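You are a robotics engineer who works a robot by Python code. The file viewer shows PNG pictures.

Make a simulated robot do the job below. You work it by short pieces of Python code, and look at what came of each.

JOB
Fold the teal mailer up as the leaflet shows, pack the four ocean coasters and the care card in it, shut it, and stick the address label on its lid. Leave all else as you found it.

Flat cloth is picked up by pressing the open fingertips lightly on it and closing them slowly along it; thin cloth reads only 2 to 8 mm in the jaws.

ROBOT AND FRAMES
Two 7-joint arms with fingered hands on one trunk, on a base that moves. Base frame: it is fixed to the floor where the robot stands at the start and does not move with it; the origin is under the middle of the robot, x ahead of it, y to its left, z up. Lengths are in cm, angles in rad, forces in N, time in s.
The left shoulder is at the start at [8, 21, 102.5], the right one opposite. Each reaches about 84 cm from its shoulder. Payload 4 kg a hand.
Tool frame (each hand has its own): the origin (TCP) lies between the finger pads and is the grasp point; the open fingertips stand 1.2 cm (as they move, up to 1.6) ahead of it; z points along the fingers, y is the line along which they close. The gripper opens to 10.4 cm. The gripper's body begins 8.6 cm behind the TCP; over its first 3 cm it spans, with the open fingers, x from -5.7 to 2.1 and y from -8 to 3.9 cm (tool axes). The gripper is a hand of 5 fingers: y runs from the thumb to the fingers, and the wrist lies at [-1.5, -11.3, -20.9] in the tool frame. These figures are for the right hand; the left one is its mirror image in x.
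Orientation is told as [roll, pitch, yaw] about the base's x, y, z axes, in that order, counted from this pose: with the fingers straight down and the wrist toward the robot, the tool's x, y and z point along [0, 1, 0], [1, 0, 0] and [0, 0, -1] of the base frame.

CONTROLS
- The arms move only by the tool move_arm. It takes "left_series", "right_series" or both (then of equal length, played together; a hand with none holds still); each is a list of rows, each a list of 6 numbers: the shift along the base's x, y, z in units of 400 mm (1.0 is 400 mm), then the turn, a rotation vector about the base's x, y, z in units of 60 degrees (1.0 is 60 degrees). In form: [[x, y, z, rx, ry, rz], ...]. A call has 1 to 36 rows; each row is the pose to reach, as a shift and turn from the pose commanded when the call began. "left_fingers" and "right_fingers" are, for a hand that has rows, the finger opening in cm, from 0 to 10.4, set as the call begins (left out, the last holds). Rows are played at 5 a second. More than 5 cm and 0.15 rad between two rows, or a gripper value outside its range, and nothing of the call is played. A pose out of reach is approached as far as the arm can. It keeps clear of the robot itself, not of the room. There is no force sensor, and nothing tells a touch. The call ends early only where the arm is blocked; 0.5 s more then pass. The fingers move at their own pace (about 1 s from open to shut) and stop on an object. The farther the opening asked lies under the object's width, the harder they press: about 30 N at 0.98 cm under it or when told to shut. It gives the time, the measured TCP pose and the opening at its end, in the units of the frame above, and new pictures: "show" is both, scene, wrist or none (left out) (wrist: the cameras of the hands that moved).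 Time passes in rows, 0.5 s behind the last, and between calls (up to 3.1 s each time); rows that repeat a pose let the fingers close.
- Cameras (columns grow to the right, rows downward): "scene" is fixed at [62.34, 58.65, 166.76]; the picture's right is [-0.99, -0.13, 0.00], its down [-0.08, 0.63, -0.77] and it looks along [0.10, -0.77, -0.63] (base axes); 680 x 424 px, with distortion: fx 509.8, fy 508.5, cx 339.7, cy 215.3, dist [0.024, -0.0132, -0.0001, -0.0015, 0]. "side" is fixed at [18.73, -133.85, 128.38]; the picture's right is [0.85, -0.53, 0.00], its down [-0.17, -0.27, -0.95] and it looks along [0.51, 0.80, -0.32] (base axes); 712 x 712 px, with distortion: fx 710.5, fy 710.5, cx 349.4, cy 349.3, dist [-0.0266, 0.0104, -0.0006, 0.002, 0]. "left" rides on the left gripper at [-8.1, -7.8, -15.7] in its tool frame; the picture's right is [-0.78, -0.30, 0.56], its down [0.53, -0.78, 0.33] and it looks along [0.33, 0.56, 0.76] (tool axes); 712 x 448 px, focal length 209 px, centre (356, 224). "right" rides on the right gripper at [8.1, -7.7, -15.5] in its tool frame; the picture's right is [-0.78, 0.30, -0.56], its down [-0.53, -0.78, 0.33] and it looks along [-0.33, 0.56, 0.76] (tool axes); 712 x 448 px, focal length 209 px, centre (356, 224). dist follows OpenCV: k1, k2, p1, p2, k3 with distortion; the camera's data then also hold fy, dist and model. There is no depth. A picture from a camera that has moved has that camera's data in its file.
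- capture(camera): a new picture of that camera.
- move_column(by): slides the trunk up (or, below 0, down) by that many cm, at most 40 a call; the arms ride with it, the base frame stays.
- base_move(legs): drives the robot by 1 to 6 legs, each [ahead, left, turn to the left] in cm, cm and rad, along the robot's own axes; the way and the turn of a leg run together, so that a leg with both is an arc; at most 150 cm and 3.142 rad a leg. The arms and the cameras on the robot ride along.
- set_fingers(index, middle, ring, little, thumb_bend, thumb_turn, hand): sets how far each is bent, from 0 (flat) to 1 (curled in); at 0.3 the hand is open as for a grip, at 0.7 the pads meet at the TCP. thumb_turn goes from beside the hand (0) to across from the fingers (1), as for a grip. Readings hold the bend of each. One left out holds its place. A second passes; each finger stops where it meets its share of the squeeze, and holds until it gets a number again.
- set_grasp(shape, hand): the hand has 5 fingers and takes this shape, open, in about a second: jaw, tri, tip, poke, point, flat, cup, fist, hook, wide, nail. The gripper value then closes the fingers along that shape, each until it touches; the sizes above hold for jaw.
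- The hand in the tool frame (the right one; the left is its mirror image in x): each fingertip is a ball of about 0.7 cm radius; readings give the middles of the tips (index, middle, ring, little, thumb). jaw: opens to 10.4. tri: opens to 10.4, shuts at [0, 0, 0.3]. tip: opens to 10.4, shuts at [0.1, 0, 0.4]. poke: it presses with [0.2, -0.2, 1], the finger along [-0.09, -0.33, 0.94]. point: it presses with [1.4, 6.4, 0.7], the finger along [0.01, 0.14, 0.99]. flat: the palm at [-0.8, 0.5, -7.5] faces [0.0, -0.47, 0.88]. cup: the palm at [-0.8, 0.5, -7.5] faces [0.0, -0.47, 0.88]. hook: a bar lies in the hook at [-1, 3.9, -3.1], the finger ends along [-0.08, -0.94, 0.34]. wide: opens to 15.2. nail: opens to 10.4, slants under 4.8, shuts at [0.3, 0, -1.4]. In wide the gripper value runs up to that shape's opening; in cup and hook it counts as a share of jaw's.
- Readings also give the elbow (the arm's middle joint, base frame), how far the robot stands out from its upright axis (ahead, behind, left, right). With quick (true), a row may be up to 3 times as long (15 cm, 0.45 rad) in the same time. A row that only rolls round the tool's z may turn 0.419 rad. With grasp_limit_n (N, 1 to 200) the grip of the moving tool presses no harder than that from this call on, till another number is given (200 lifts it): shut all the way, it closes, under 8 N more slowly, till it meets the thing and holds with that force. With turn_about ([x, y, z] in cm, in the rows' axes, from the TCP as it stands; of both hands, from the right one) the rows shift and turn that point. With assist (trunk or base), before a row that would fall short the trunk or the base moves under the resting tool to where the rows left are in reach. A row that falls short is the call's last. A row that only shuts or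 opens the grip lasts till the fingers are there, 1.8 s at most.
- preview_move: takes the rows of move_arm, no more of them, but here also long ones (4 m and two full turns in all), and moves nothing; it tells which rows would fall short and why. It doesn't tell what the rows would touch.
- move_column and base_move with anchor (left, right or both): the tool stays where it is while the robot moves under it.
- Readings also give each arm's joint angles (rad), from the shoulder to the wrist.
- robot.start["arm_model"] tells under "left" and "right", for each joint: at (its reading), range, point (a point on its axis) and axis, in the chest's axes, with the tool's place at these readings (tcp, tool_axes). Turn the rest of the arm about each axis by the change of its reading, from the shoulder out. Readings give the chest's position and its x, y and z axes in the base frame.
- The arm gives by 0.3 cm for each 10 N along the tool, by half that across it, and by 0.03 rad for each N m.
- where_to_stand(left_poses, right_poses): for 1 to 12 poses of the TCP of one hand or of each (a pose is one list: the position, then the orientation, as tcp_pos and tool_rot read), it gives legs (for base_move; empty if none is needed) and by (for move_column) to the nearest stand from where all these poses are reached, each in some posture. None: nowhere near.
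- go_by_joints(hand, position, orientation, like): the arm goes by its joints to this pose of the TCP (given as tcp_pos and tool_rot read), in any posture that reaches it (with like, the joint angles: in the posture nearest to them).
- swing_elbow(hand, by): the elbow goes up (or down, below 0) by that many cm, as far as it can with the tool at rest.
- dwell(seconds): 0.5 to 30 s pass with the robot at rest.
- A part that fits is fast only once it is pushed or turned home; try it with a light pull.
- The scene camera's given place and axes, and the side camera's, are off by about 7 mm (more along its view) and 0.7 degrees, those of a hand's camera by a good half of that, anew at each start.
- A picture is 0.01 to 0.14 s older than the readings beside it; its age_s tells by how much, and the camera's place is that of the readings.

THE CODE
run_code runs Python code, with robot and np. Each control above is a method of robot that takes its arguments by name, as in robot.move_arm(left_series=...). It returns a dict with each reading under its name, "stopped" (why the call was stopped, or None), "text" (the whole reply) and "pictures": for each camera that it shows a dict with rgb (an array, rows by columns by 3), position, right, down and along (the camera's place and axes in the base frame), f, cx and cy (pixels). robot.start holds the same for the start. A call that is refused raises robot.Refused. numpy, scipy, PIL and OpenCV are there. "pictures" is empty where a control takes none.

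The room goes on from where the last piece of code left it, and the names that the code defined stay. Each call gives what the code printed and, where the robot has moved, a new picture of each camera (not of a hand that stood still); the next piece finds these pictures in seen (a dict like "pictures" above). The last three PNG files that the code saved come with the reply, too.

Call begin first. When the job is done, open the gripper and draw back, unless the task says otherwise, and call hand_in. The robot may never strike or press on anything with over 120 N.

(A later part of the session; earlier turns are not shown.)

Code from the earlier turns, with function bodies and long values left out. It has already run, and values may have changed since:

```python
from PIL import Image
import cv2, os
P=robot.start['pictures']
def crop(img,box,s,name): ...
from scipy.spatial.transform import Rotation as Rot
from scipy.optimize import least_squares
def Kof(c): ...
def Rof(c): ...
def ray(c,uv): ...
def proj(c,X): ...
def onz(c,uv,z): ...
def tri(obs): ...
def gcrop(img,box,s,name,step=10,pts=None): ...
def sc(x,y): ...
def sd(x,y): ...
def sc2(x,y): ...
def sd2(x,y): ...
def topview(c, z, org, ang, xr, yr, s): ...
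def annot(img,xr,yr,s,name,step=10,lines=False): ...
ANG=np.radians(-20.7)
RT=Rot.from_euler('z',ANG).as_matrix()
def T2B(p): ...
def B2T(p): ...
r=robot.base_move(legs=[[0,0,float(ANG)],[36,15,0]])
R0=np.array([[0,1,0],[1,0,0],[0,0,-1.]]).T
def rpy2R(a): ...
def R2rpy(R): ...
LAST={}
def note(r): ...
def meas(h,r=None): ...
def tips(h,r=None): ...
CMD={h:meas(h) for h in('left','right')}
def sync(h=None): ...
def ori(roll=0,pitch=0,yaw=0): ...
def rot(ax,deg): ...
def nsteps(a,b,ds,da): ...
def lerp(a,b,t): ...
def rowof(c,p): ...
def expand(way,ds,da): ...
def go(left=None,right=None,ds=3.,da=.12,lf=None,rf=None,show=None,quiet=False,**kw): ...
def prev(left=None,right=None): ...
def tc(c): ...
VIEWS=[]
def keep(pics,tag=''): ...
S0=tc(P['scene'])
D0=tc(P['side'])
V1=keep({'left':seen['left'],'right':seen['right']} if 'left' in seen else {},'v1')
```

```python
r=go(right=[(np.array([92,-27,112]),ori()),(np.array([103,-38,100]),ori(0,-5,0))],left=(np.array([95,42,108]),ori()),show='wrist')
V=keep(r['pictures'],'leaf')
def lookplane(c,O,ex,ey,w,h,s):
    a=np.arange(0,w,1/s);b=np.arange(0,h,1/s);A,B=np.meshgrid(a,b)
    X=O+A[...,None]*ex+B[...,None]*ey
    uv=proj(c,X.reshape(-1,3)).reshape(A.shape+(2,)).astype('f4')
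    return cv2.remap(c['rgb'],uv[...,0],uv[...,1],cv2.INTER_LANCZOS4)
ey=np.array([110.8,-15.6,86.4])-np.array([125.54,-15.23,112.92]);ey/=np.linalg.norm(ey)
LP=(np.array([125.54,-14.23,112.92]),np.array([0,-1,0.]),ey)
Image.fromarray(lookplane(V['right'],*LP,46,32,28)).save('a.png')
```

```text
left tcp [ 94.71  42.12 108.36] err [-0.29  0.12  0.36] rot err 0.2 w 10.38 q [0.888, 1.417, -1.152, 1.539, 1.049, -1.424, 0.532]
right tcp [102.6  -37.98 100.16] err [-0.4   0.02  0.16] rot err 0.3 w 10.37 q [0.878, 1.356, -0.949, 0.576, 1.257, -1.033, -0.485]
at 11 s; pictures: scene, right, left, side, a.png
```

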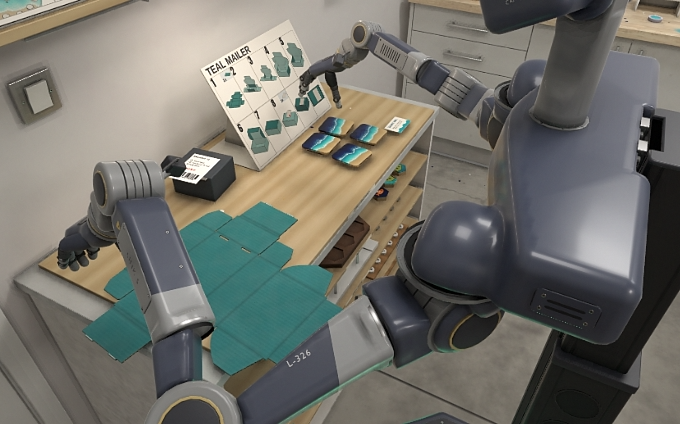

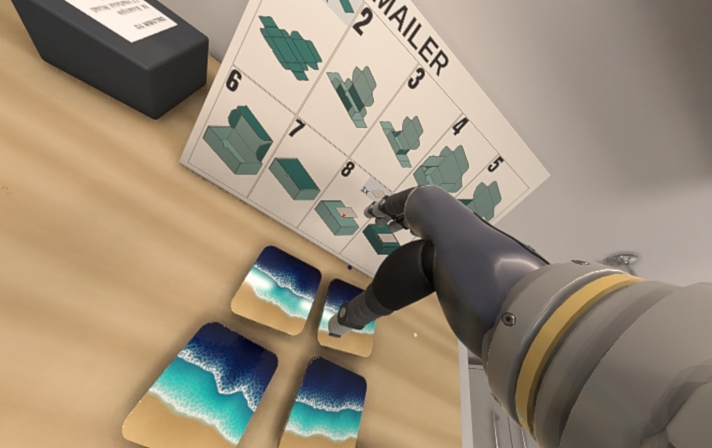

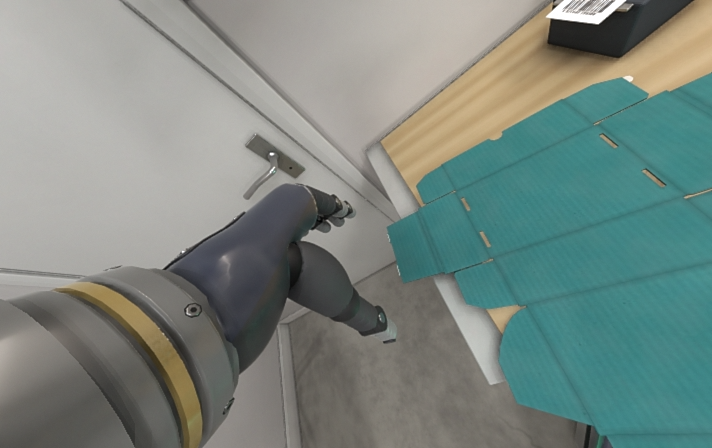

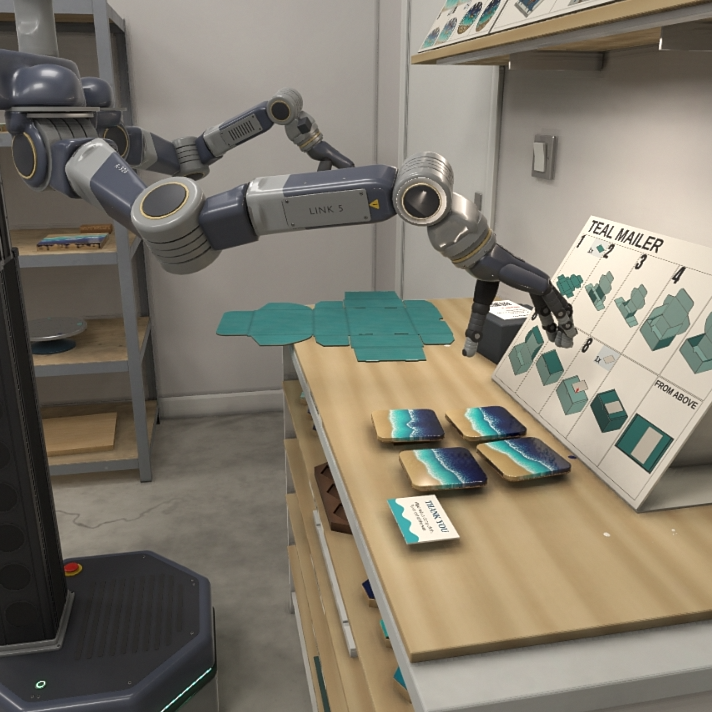

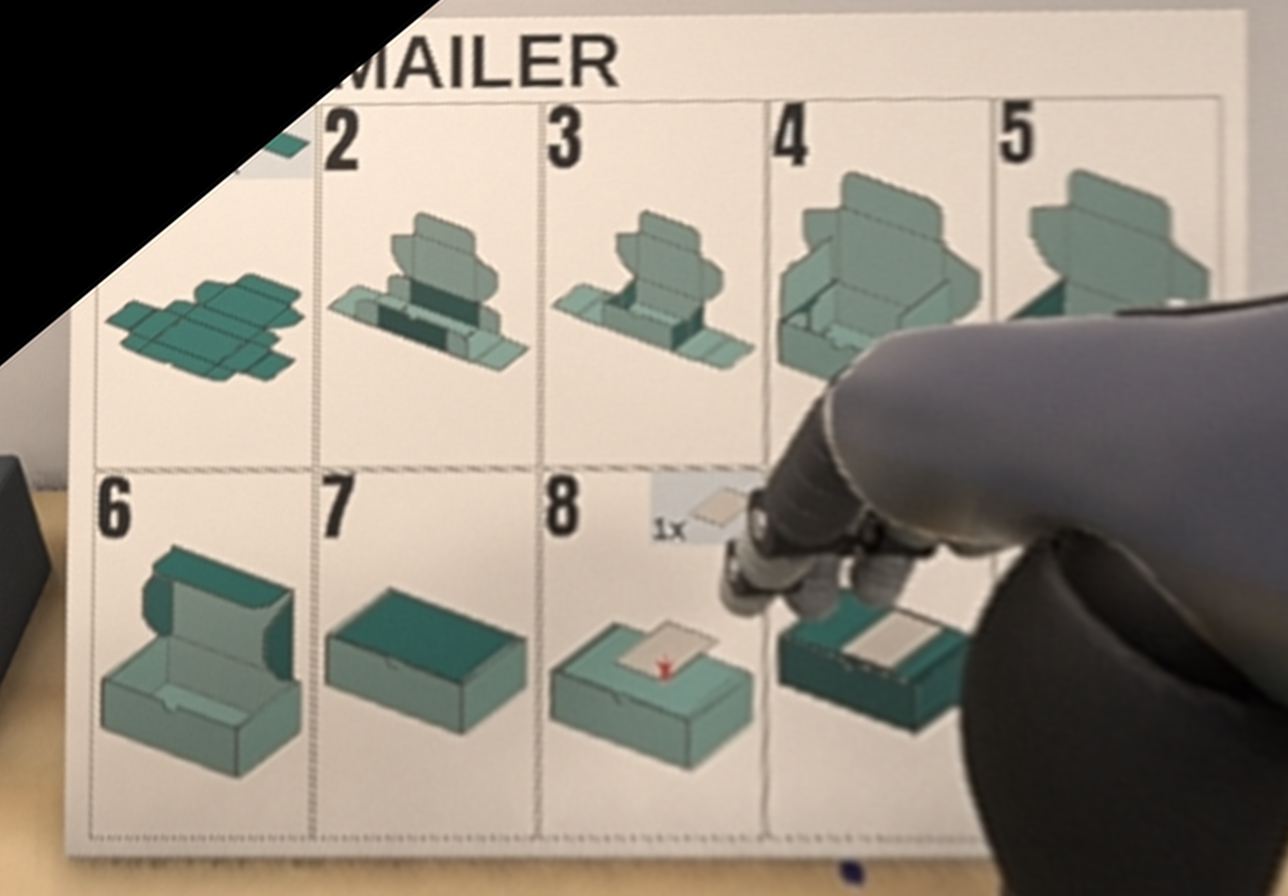

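```python
r=go(right=[(np.array([98,-48,102]),ori(0,-10,-35))],left=(np.array([100,32,108]),ori(0,0,-0)),show='wrist')
V2=keep(r['pictures'],'leaf2')
Image.fromarray(lookplane(V2['right'],*LP,46,32,28)).save('a.png')
Image.fromarray(lookplane(D0,*LP,50,34,26)).save('b.png')
```

```text
left tcp [ 99.7   32.06 108.32] err [-0.3   0.06  0.32] rot err 0.3 w 10.38 q [0.562, 1.478, -1.192, 1.337, 0.969, -1.414, 0.684]
right tcp [ 97.84 -48.03 102.  ] err [-0.16 -0.03  0.  ] rot err 0.1 w 10.37 q [1.079, 1.332, -1.08, 0.833, 0.826, -0.953, 0.312]
at 14 s; pictures: scene, right, left, side, a.png, b.png
```

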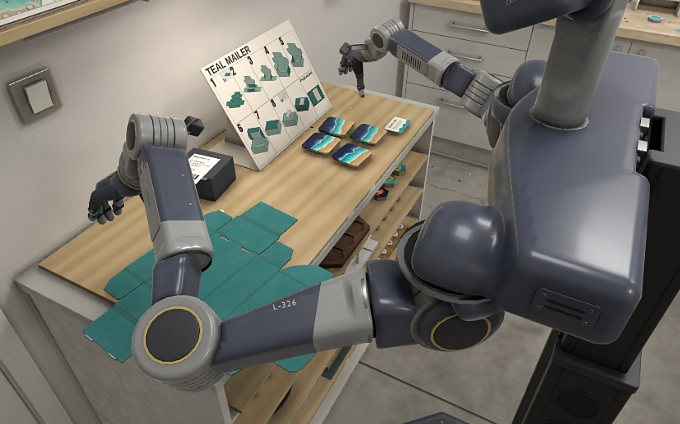

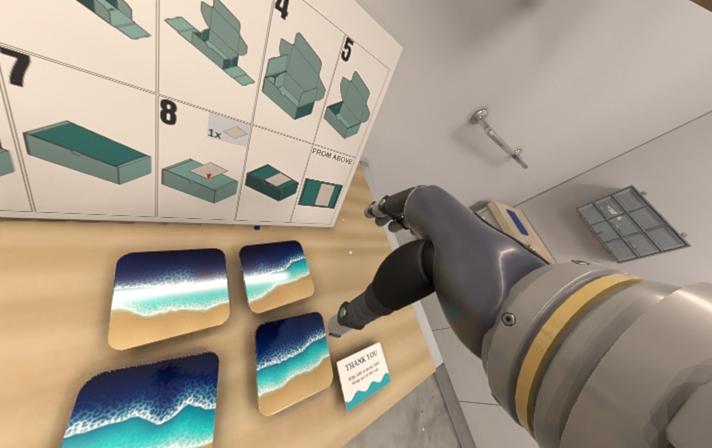

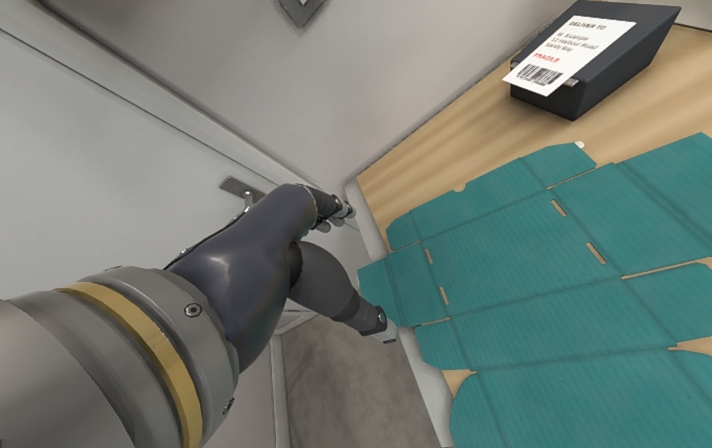

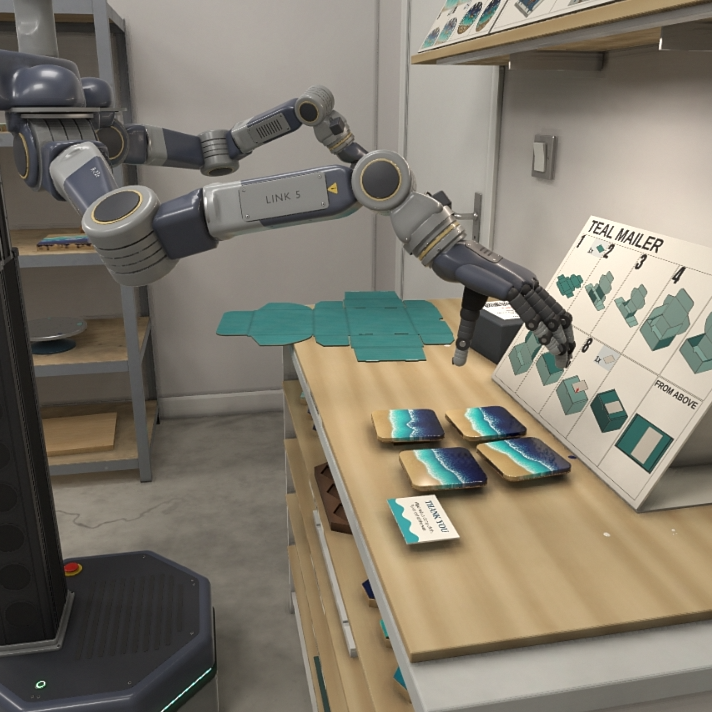

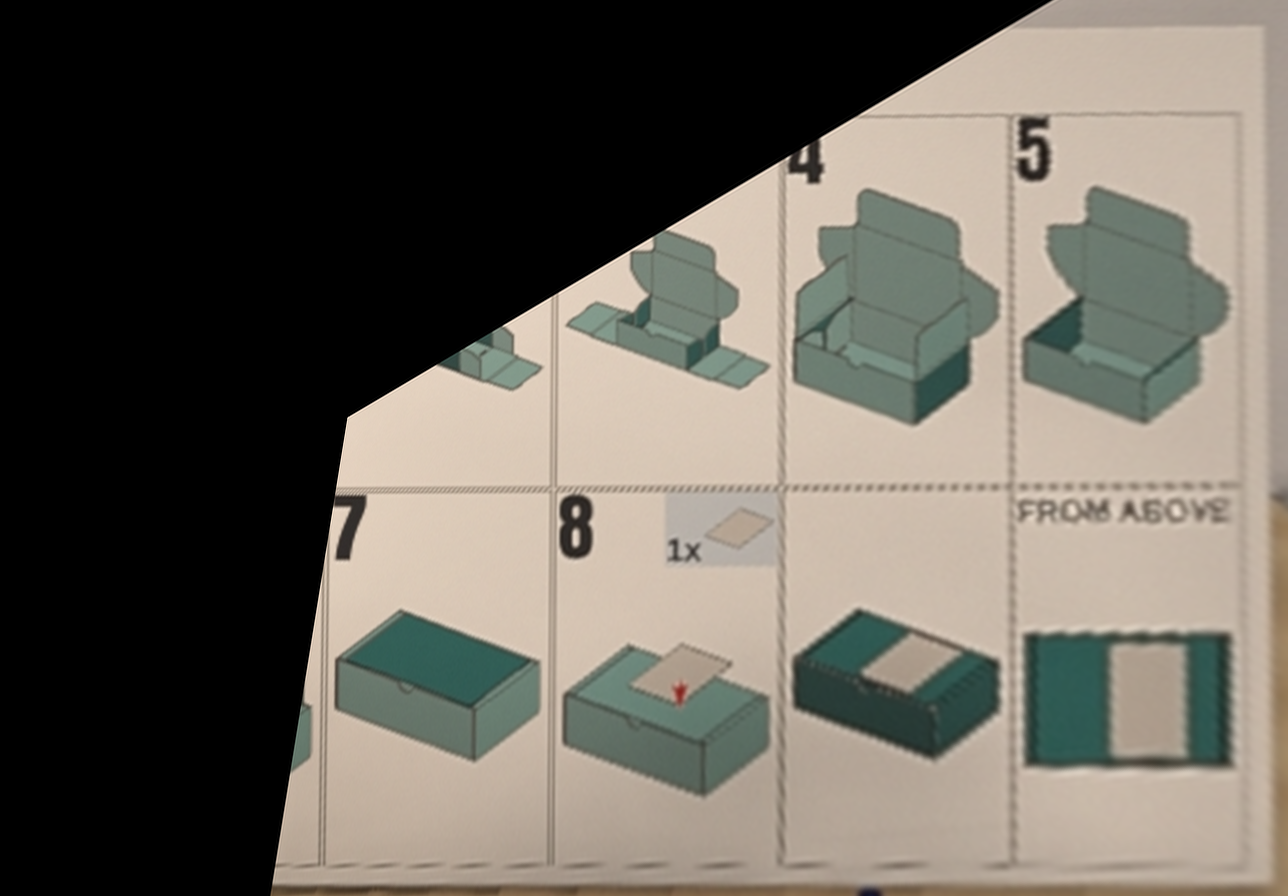

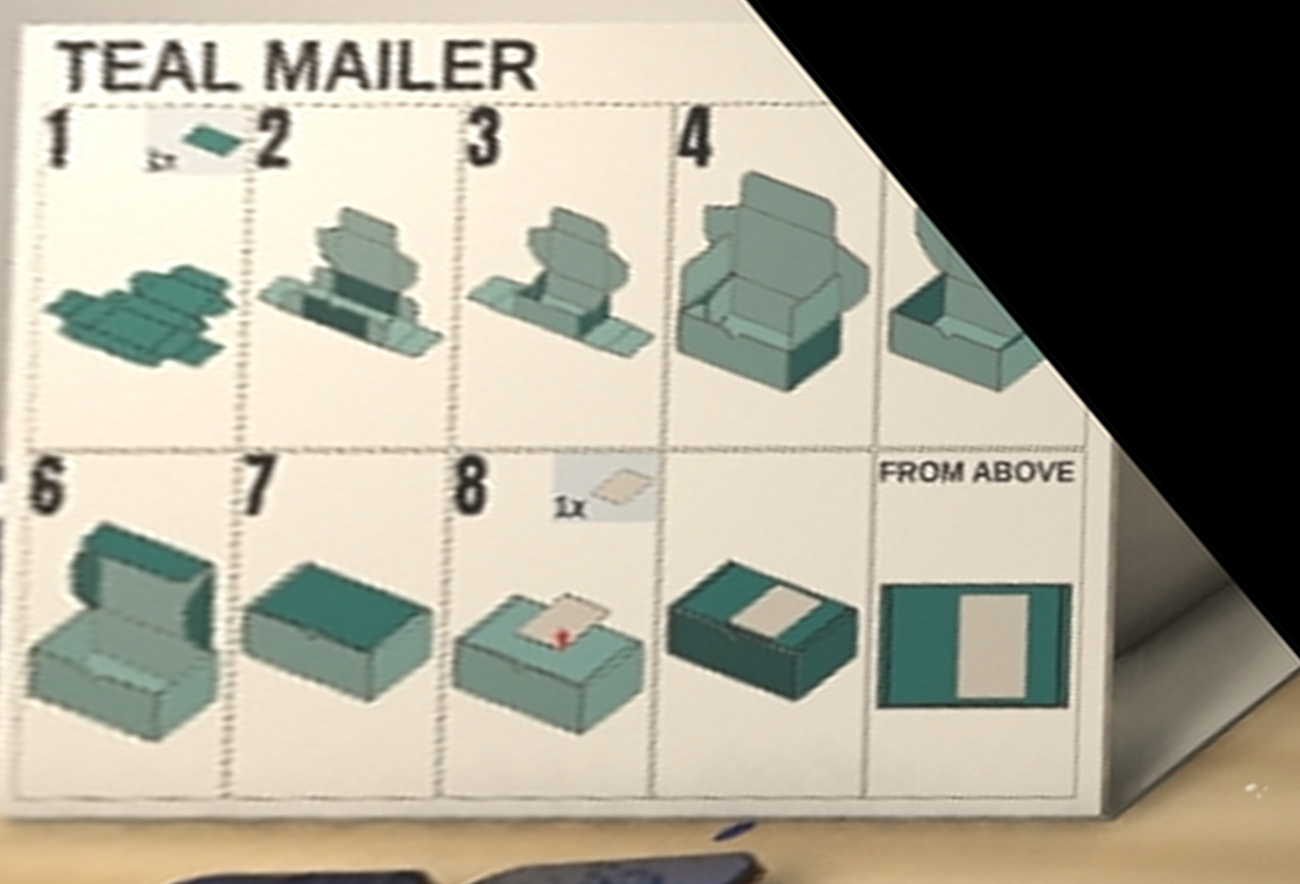

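```python
CAL=[]
def allcams(r,tag):
    pics=dict(r['pictures'])
    for k in('scene','side','left','right'):
        if k not in pics: pics.update(robot.capture(camera=k)['pictures'])
    o=keep(pics,tag)
    o['tips']={h:tips(h) for h in('left','right')}
    return o
poses=[((100,42,100),ori(0,0,10),(92,-10,108),ori(0,0,10)),
((92,38,112),ori(0,10,-30),(100,0,98),ori(0,0,0)),
((85,48,98),ori(0,-10,-20),(90,2,104),ori(0,10,45)),
((104,36,95),ori(0,10,0),(85,5,100),ori(0,-15,10)),
((80,45,104),ori(15,-15,10),(104,8,106),ori(0,15,30)),]
go(right=(np.array([88,-25,112]),ori()))
for i,(a,b,c,d) in enumerate(poses):
    r=go(left=(np.array(a),b),right=(np.array(c),d))
    r=note(robot.dwell(seconds=.5))
    CAL.append(allcams(r,'cal%d'%i))
def mosaic(ims,n,name):
    h=max(i.shape[0] for i in ims);w=max(i.shape[1] for i in ims)
    M=np.zeros((h*((len(ims)+n-1)//n),w*n,3),'u1')
    for k,i in enumerate(ims): M[k//n*h:k//n*h+i.shape[0],k%n*w:k%n*w+i.shape[1]]=i
    Image.fromarray(M).save(name)
mosaic([o[h]['rgb'] for o in CAL for h in('left','right')],2,'a.png')
```

```text
right tcp [ 87.85 -25.07 111.96] err [-0.15 -0.07 -0.04] rot err 0.4 w 10.37 q [1.241, 1.41, -0.993, 1.576, 1.244, -1.501, 0.195]
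left tcp [ 99.94  42.05 100.11] err [-0.06  0.05  0.11] rot err 0.2 w 10.38 q [0.764, 1.302, -1.278, 1.351, 0.827, -1.278, 0.703]
right tcp [ 91.74 -10.06 108.18] err [-0.26 -0.06  0.18] rot err 0.4 w 10.37 q [0.946, 1.367, -1.126, 1.653, 1.119, -1.426, 0.403]
left tcp [ 91.86  38.11 112.09] err [-0.14  0.11  0.09] rot err 0.2 w 10.38 q [0.782, 1.539, -1.066, 1.368, 1.417, -1.58, 0.017]
right tcp [99.75 -0.03 98.07] err [-0.25 -0.03  0.07] rot err 0.2 w 10.37 q [0.562, 1.272, -1.316, 1.36, 0.785, -1.255, 0.761]
left tcp [85.04 48.1  98.17] err [0.04 0.1  0.17] rot err 0.1 w 10.38 q [1.466, 0.939, -1.257, 1.836, 1.152, -1.171, -0.204]
right tcp [ 89.63   1.97 104.04] err [-0.37 -0.03  0.04] rot err 0.2 w 10.37 q [0.66, 1.381, -1.196, 1.497, 1.347, -1.449, -0.026]
left tcp [103.87  36.12  95.2 ] err [-0.13  0.12  0.2 ] rot err 0.3 w 10.38 q [0.447, 1.286, -1.176, 0.916, 0.916, -1.255, 0.4]
right tcp [ 84.61   4.99 100.09] err [-0.39 -0.01  0.09] rot err 0.4 w 10.37 q [0.841, 1.021, -1.501, 2.128, 0.361, -1.372, 0.963]
left tcp [ 79.84  45.05 104.26] err [-0.16  0.05  0.26] rot err 0.3 w 10.38 q [1.253, 1.168, -1.454, 2.327, 0.398, -1.676, 0.897]
right tcp [103.82   7.97 106.04] err [-0.18 -0.03  0.04] rot err 0.2 w 10.37 q [0.086, 1.576, -1.126, 0.565, 1.225, -1.421, -0.086]
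at 29 s; pictures: scene, right, left, side
```

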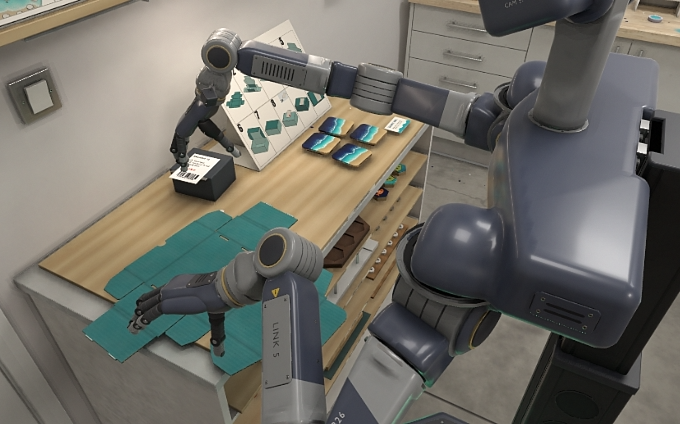

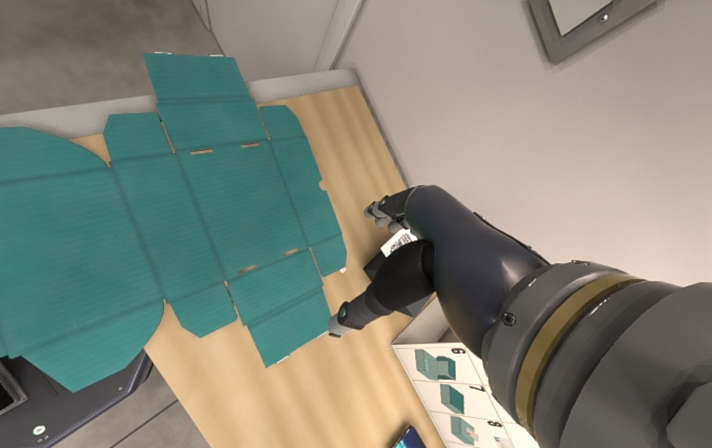

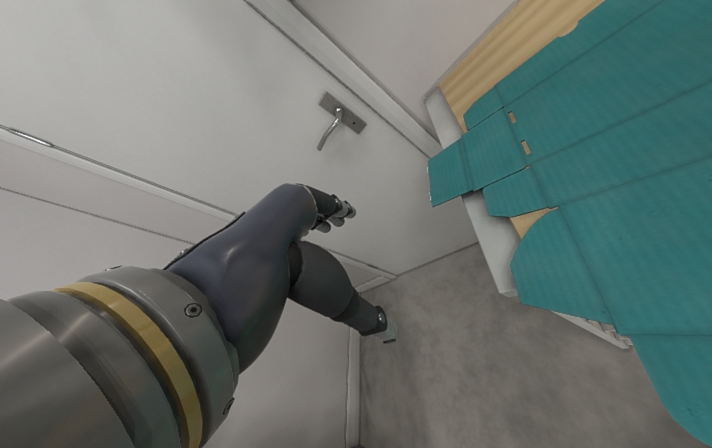

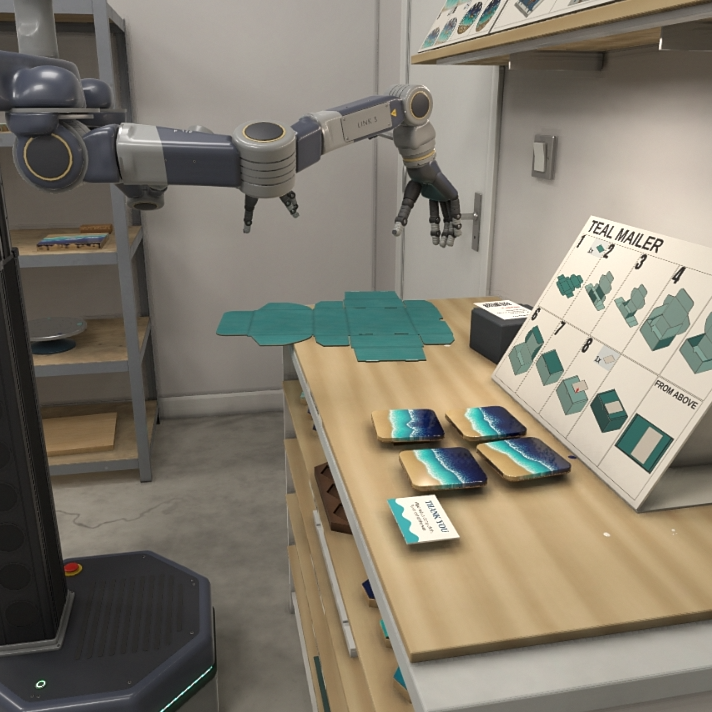

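```python
c0=B2T([101.32,-15.86,86.25]);print(c0)
BA=np.radians(-28.5+20.7)
for n,c in(('a.png',CAL[4]['right']),('b.png',V2['left']),('c.png',CAL[1]['left'])):
    annot(topview(c,86.25,c0,BA,(-37,17),(-28,28),20),(-37,17),(-28,28),20,n,5,True)
```

```text
[100.39  20.98  86.25]
at 29 s; pictures: a.png, b.png, c.png
```

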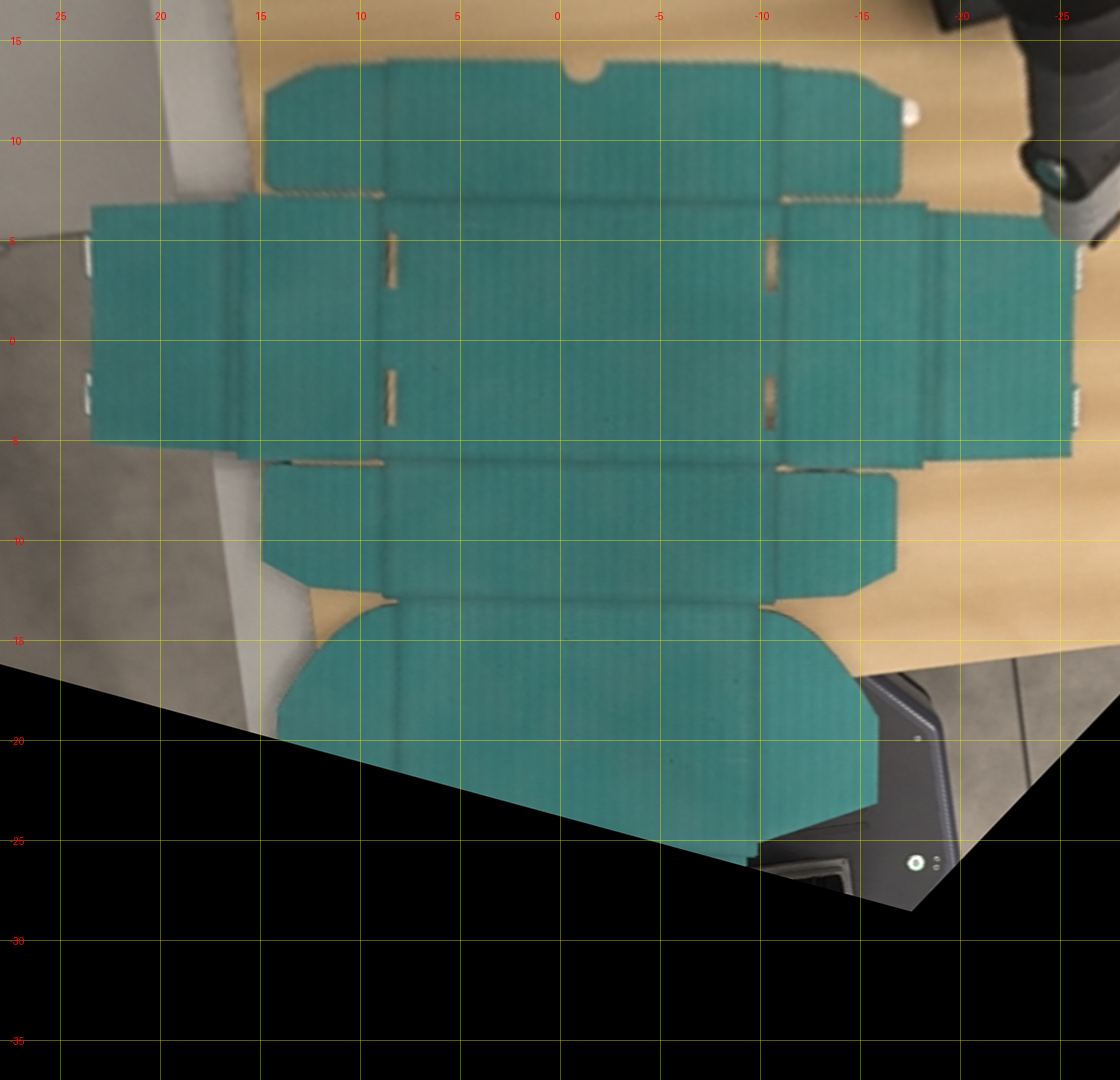

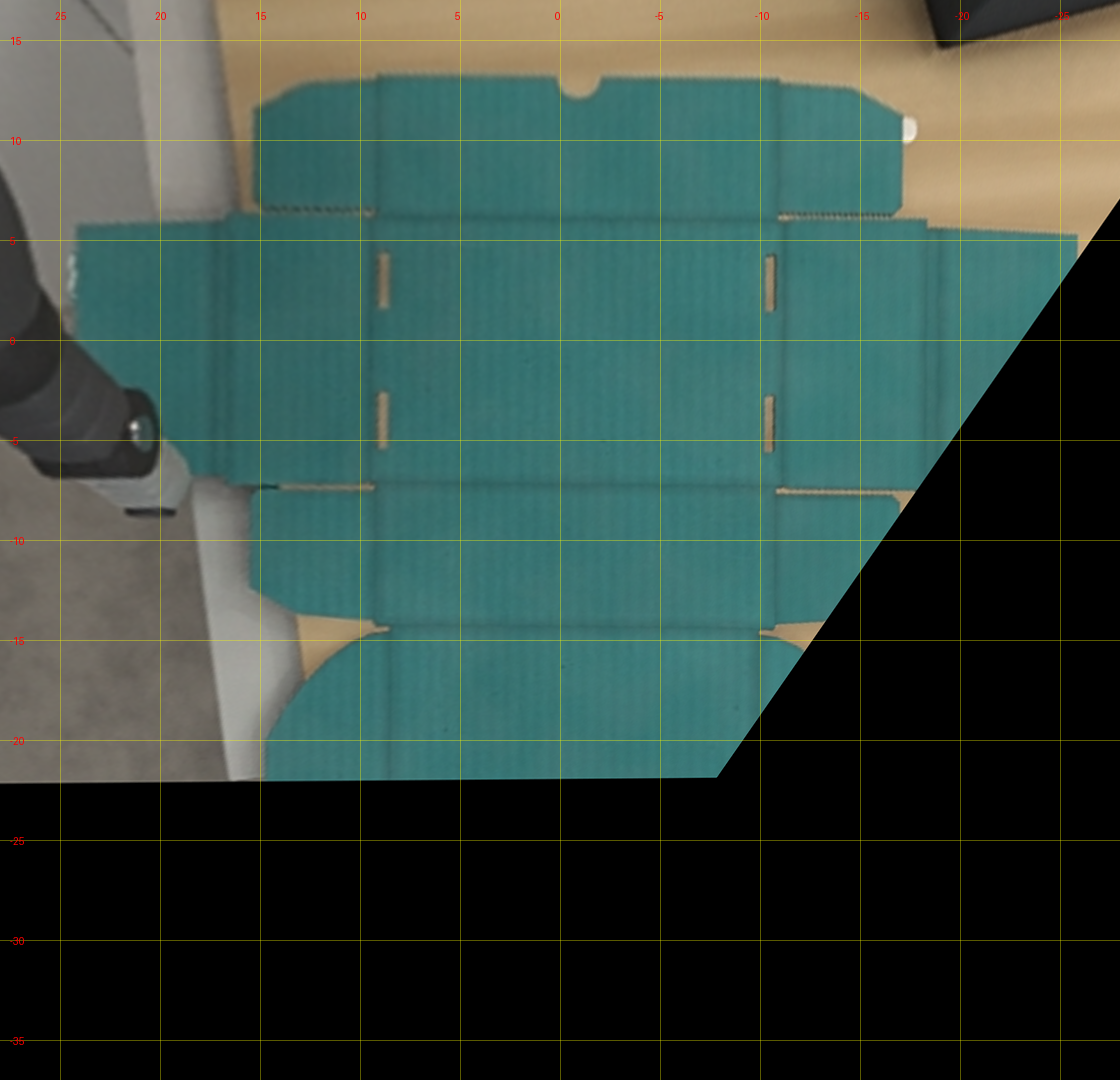

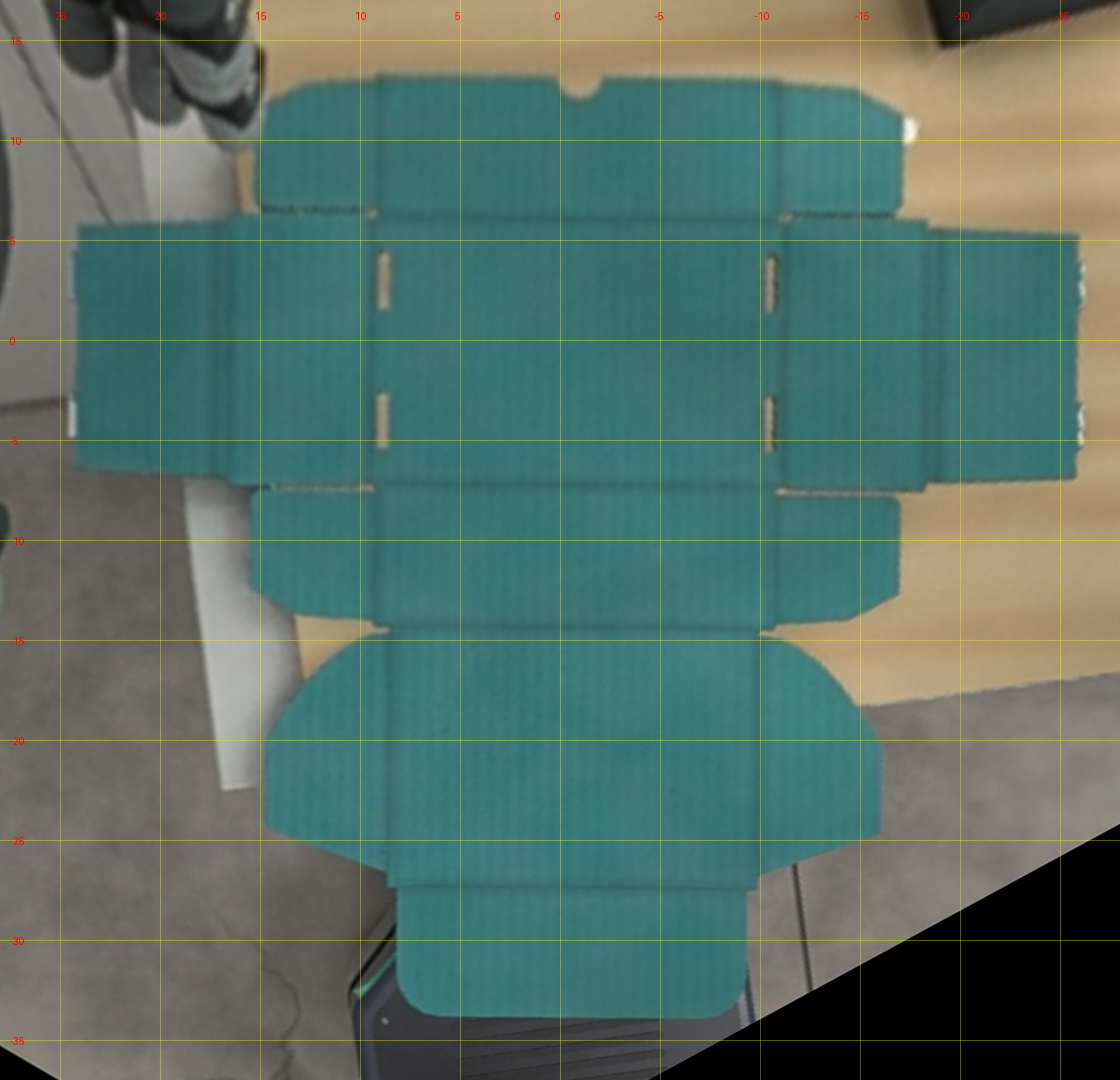

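```python
xr,yr,s=(-37,17),(-28,28),20
def teal(img):
    f=img.astype('f4')+1;return np.clip((f[...,1]-f[...,0])/(f[...,1]+f[...,0])/0.2,0,1)
def px2X(p,z=86.25):
    a=xr[1]-p[1]/s;b=yr[1]-p[0]/s
    return np.array([c0[0]+a*np.cos(BA)-b*np.sin(BA),c0[1]+a*np.sin(BA)+b*np.cos(BA),z])
ref=teal(topview(CAL[1]['left'],86.25,c0,BA,xr,yr,s))
feats=[(383,281),(382,421),(771,285),(770,425),(579,88),(78,470),(1078,235),(1076,478),(252,590),(385,628),(762,632),(900,593),(266,828),(881,833),(388,880),(758,885),(410,1003),(735,1005),(858,90),(300,612),(850,618)]
cams=[S0,D0]+[o[h] for o in CAL for h in('left','right')]+[V['left'],V2['left'],V['right']]
OBS=[]
for ci,c in enumerate(cams):
    img=topview(c,86.25,c0,BA,xr,yr,s);t=teal(img);valid=img.sum(2)>0
    n=0
    for fi,(x,y) in enumerate(feats):
        w=34;m=40
        if y-w-m<0 or x-w-m<0 or y+w+m>=t.shape[0] or x+w+m>=t.shape[1]:
            tp=np.pad(t,80,'edge');vp=np.pad(valid,80,'edge')
        else: tp=np.pad(t,80,'edge');vp=np.pad(valid,80,'edge')
        rp=np.pad(ref,80,'edge');X,Y=x+80,y+80
        T=rp[Y-w:Y+w+1,X-w:X+w+1];I=tp[Y-w-m:Y+w+m+1,X-w-m:X+w+m+1]
        res=cv2.matchTemplate(I,T,cv2.TM_CCOEFF_NORMED);_,mx,_,l=cv2.minMaxLoc(res)
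        dx,dy=l[0]-m,l[1]-m
        if mx>(.93 if fi>3 else .8) and max(abs(dx),abs(dy))<m and vp[Y+dy-w:Y+dy+w,X+dx-w:X+dx+w].all():
            OBS.append((ci,fi,proj(c,px2X((x+dx,y+dy)))));n+=1
    print(ci,c.get('name'),n,end=' | ')
PTS=[px2X(f) for f in feats];NB=len(PTS)
# extra far points
iR2=len(cams);cams.append(V2['right']);iR1=iR2-1
gcrop(V2['right']['rgb'],(290,180,420,420),5,'a.png',20)
gcrop(CAL[4]['side']['rgb'],(220,170,480,270),5,'b.png',20,proj(D0,np.r_[CAL[4]['tips']['left'],CAL[4]['tips']['right']]))
gcrop(CAL[4]['scene']['rgb'],(110,130,260,380),5,'c.png',20,proj(S0,np.r_[CAL[4]['tips']['left'],CAL[4]['tips']['right']]))
```

```text
0 None 18 | 1 None 16 | 2 left 7 | 3 right 11 | 4 left 20 | 5 right 9 | 6 left 14 | 7 right 19 | 8 left 8 | 9 right 16 | 10 left 9 | 11 right 15 | 12 left 11 | 13 left 10 | 14 right 0 |
at 29 s; pictures: a.png, b.png, c.png
```

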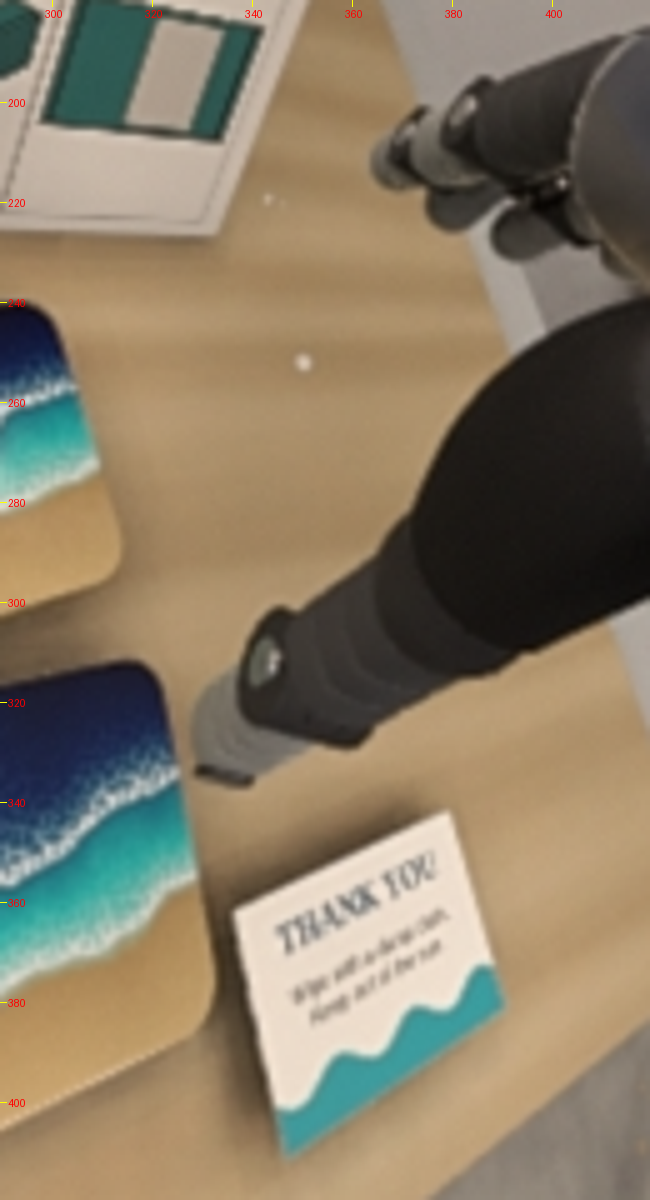

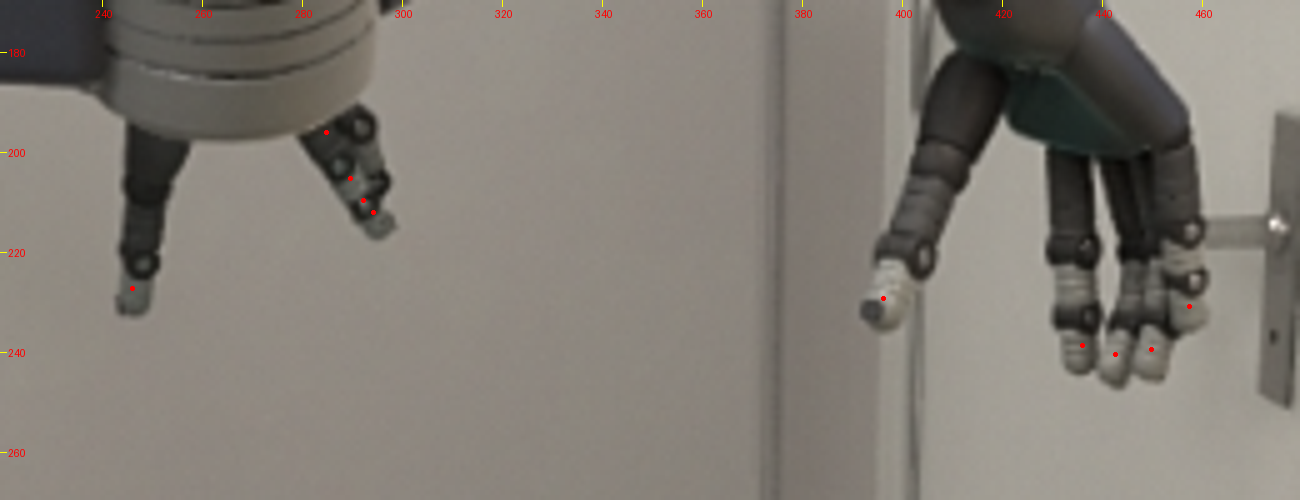

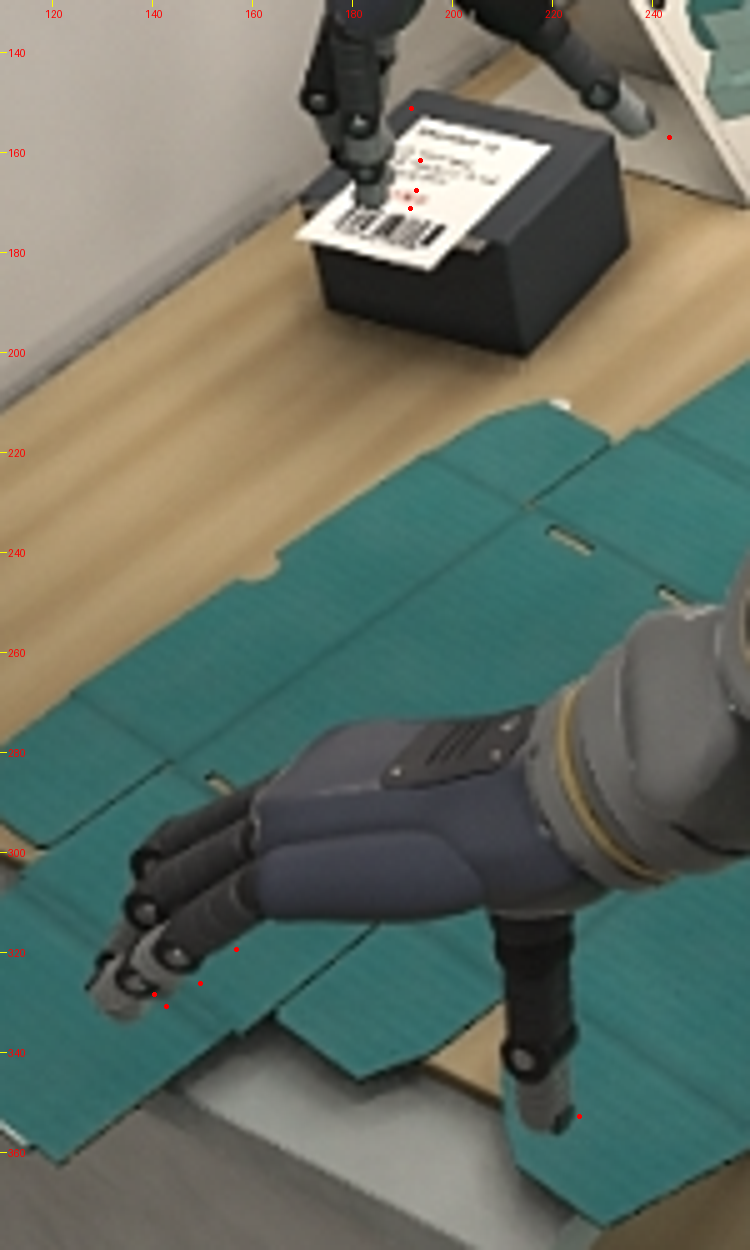

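```python
OBS=[o for o in OBS if o[1]<NB];PTS=PTS[:NB]
def a5(x,y): return np.array([290+x/5-.5,180+y/5-.5])
ex=[(sc2(1122,147),sd2(374,523),a5(233,912)),(sc2(1178,83),sd2(499,735),a5(449,810)),(sc2(1252,100),sd2(235,770),a5(506,1010)),(sc2(1200,166),sd2(136,547),a5(286,1161)),(sc2(951,41),np.array([606,534.]),a5(303,362))]
for a,b,c in ex:
    X,_=tri([(S0,a),(D0,b),(V2['right'],c)]);PTS.append(X);k=len(PTS)-1
    OBS+=[(0,k,a),(1,k,b),(iR2,k,c)]
tl,tr=CAL[4]['tips']['left'],CAL[4]['tips']['right']
def b5(x,y): return np.array([220+x/5-.5,170+y/5-.5])
def c5(x,y): return np.array([110+x/5-.5,130+y/5-.5])
FIX=[(1,tl[4],b5(133,298)),(1,tr[4],b5(884,310)),(1,tr[0],b5(1079,355)),(1,tr[2],b5(1151,360)),(1,tr[3],b5(1188,314)),(0,tl[4],c5(543,1107)),(0,tr[4],c5(634,118)),(0,tr[0],c5(370,190))]
def corr(c,d):
    o=dict(c);R=Rof(c);Rn=Rot.from_rotvec(d[3:]).as_matrix()@R
    o['position']=c['position']+d[:3]@R;o['right'],o['down'],o['along']=Rn;return o
names=['scene','side']+[c['name'] for c in cams[2:]];order=['scene','side','left','right']
def unpack(x):
    dl={n:x[6*i:6*i+6] for i,n in enumerate(order)};k=24
    per=x[k:k+6*len(cams)].reshape(-1,6);k+=6*len(cams)
    return dl,per,x[k],x[k+1:].reshape(-1,3)
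def fastproj(c,X):
    q=(np.asarray(X)-c['position'])@Rof(c).T
    x=q[...,0]/q[...,2];y=q[...,1]/q[...,2];d=c.get('dist',None)
    if d is not None:
        r2=x*x+y*y;k=1+d[0]*r2+d[1]*r2*r2
        x,y=x*k+2*d[2]*x*y+d[3]*(r2+2*x*x),y*k+d[2]*(r2+2*y*y)+2*d[3]*x*y
    return np.stack([x*c['f']+c['cx'],y*c.get('fy',c['f'])+c['cy']],-1)
byc={ci:(np.array([o[1] for o in OBS if o[0]==ci],int),np.array([o[2] for o in OBS if o[0]==ci])) for ci in range(len(cams)) if any(o[0]==ci for o in OBS)}
def resid(x):
    dl,per,z,X=unpack(x);r=[]
    cc=[corr(corr(c,dl[n]),per[i]) for i,(c,n) in enumerate(zip(cams,names))]
    for ci,(idx,uv) in byc.items(): r.append(((fastproj(cc[ci],X[idx])-uv)/.5).ravel())
    for ci,Xf,uv in FIX: r.append((fastproj(cc[ci],Xf)-uv)/1.)
    for n in order: r.append(dl[n]/(np.array([.7,.7,1,.012,.012,.012])*(1 if n in('scene','side') else .55)))
    r.append((per/np.array([.08,.08,.08,.002,.002,.002])).ravel())
    r.append((X[:NB,2]-z)/.06)
    return np.concatenate(r)
x0=np.r_[np.zeros(24+6*len(cams)),86.25,np.array(PTS).ravel()]
sol=least_squares(resid,x0,loss='soft_l1',x_scale='jac')
DL,per,ZB,XP=unpack(sol.x)
for n in order: print(n,DL[n][:3],np.degrees(DL[n][3:]))
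print('z',ZB,'rms',np.sqrt(np.mean(sol.fun**2)),np.median(abs(sol.fun)));print(XP);print(np.c_[per[:,:3],np.degrees(per[:,3:])])
J=sol.jac;C=np.linalg.inv(J.T@J);print('sd',np.sqrt(np.diag(C))[:24].reshape(4,6)*np.array([1,1,1,57,57,57]),np.sqrt(np.diag(C))[24+6*len(cams):][:4])
```

```text
scene [-0.2  -0.03  0.74] [ 0.34 -0.82 -0.13]
side [-0.34 -0.02  0.04] [-0.15 -0.16  0.08]
left [-0.13  0.06  0.08] [-0.13 -0.14 -0.29]
right [-0.21  0.21 -1.08] [-0.03  0.69 -0.15]
z 86.28908486664189 rms 3.378348824383109 0.2936760839426711
[[104.5   29.45  86.29]
 [ 97.6   30.49  86.28]
 [101.58  10.29  86.27]
 [ 94.67  11.33  86.29]
 [112.66  18.41  86.29]
 [ 97.35  45.89  86.32]
 [101.86  -5.16  86.3 ]
 [ 89.88  -3.41  86.3 ]
 [ 90.15  38.11  86.27]
 [ 87.36  31.92  86.25]
 [ 84.46  13.12  86.31]
 [ 83.61   5.35  86.34]
 [ 78.3   39.1   86.32]
 [ 73.61   8.69  86.26]
 [ 74.88  33.31  86.3 ]
 [ 72.    15.14  86.28]
 [ 68.66  33.1   86.3 ]
 [ 66.28  17.15  86.29]
 [110.55   4.65  86.31]
 [ 88.67  35.82  86.26]
 [ 84.5    8.76  86.22]
 [ 88.12 -51.71  87.41]
 [ 87.99 -60.24  87.43]
 [ 82.47 -60.21  87.36]
 [ 82.63 -51.64  87.42]
 [104.11 -60.9   86.  ]]
[[-0.   -0.    0.    0.01 -0.01 -0.  ]
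 [-0.   -0.    0.   -0.   -0.    0.  ]
 [-0.05 -0.02  0.04 -0.01  0.09 -0.01]
 [ 0.02  0.03  0.   -0.04  0.    0.06]
 [-0.01  0.03 -0.    0.06  0.03 -0.02]
 [-0.04 -0.01 -0.06  0.03  0.06 -0.06]
 [ 0.01  0.04 -0.04 -0.05 -0.04 -0.04]
 [ 0.05  0.01 -0.02 -0.07 -0.04  0.02]
 [ 0.01 -0.04  0.1  -0.01  0.02  0.03]
 [ 0.05  0.02  0.    0.06 -0.    0.14]
 [ 0.06  0.03 -0.14  0.02 -0.1  -0.01]
 [-0.06 -0.03  0.06  0.02  0.   -0.13]
 [ 0.01 -0.05  0.07 -0.04  0.02  0.05]
 [-0.02  0.   -0.06  0.03 -0.04 -0.02]
 [-0.   -0.   -0.   -0.    0.   -0.  ]
 [-0.03 -0.01  0.   -0.01  0.02 -0.03]]
sd [[0.31 0.33 0.29 0.19 0.19 0.19]
 [0.31 0.27 0.37 0.15 0.16 0.16]
 [0.12 0.11 0.11 0.12 0.14 0.11]
 [0.11 0.12 0.11 0.13 0.14 0.13]] [0.09 0.08 0.1  0.1 ]
at 29 s; pictures: none, as the robot has not moved
```

```python
cc=[corr(corr(c,DL[n]),per[i]) for i,(c,n) in enumerate(zip(cams,names))]
good=[o for o in OBS if np.linalg.norm(fastproj(cc[o[0]],XP[o[1]])-o[2])<1.6];print(len(OBS),len(good))
byc={ci:(np.array([o[1] for o in good if o[0]==ci],int),np.array([o[2] for o in good if o[0]==ci])) for ci in range(len(cams)) if any(o[0]==ci for o in good)}
sol=least_squares(resid,sol.x,loss='soft_l1',x_scale='jac');DL,per,ZB,XP=unpack(sol.x)
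for n in order: print(n,DL[n][:3],np.degrees(DL[n][3:]))
print(ZB,np.sqrt(np.mean(sol.fun**2)),XP[-1])
cc=[corr(corr(c,DL[n]),per[i]) for i,(c,n) in enumerate(zip(cams,names))]
c0=XP[:4].mean(0);d=(XP[0]+XP[1]-XP[2]-XP[3]);BA=np.arctan2(d[1],d[0])-np.pi/2;print(c0,np.degrees(BA),np.linalg.norm(d)/2)
def look(which=('scene','side','left','right'),r=None):
    o={}
    for k in which:
        c=robot.capture(camera=k)['pictures'][k];d=corr(tc(c),DL[k]);d['name']=k;o[k]=d
    HIST.append(o);return o
HIST=[]
SC=cc[0];SD=cc[1]
annot(topview(cc[7],ZB,c0,BA,(-35,15),(-27,3),36)[:900],(-10,15),(-27,3),36,'a.png',1,True)
annot(topview(cc[4],ZB,c0,BA,(-35,-5),(-18,18),32),(-35,-5),(-18,18),32,'b.png',1,True)
annot(topview(cc[7],ZB,c0,BA,(-15,15),(-3,27),32),(-15,15),(-3,27),32,'c.png',1,True)
```

```text
198 186
scene [-0.18  0.01  0.73] [ 0.31 -0.81 -0.12]
side [-0.23 -0.1   0.21] [-0.13 -0.12  0.07]
left [-0.14  0.05  0.09] [-0.11 -0.15 -0.26]
right [-0.26  0.27 -1.07] [-0.13  0.63 -0.18]
86.3064690904529 0.5017238646904071 [104.11 -60.86  86.1 ]
[99.59 20.4  86.3 ] -8.672030595741791 19.373997194486737
at 29 s; pictures: a.png, b.png, c.png
```

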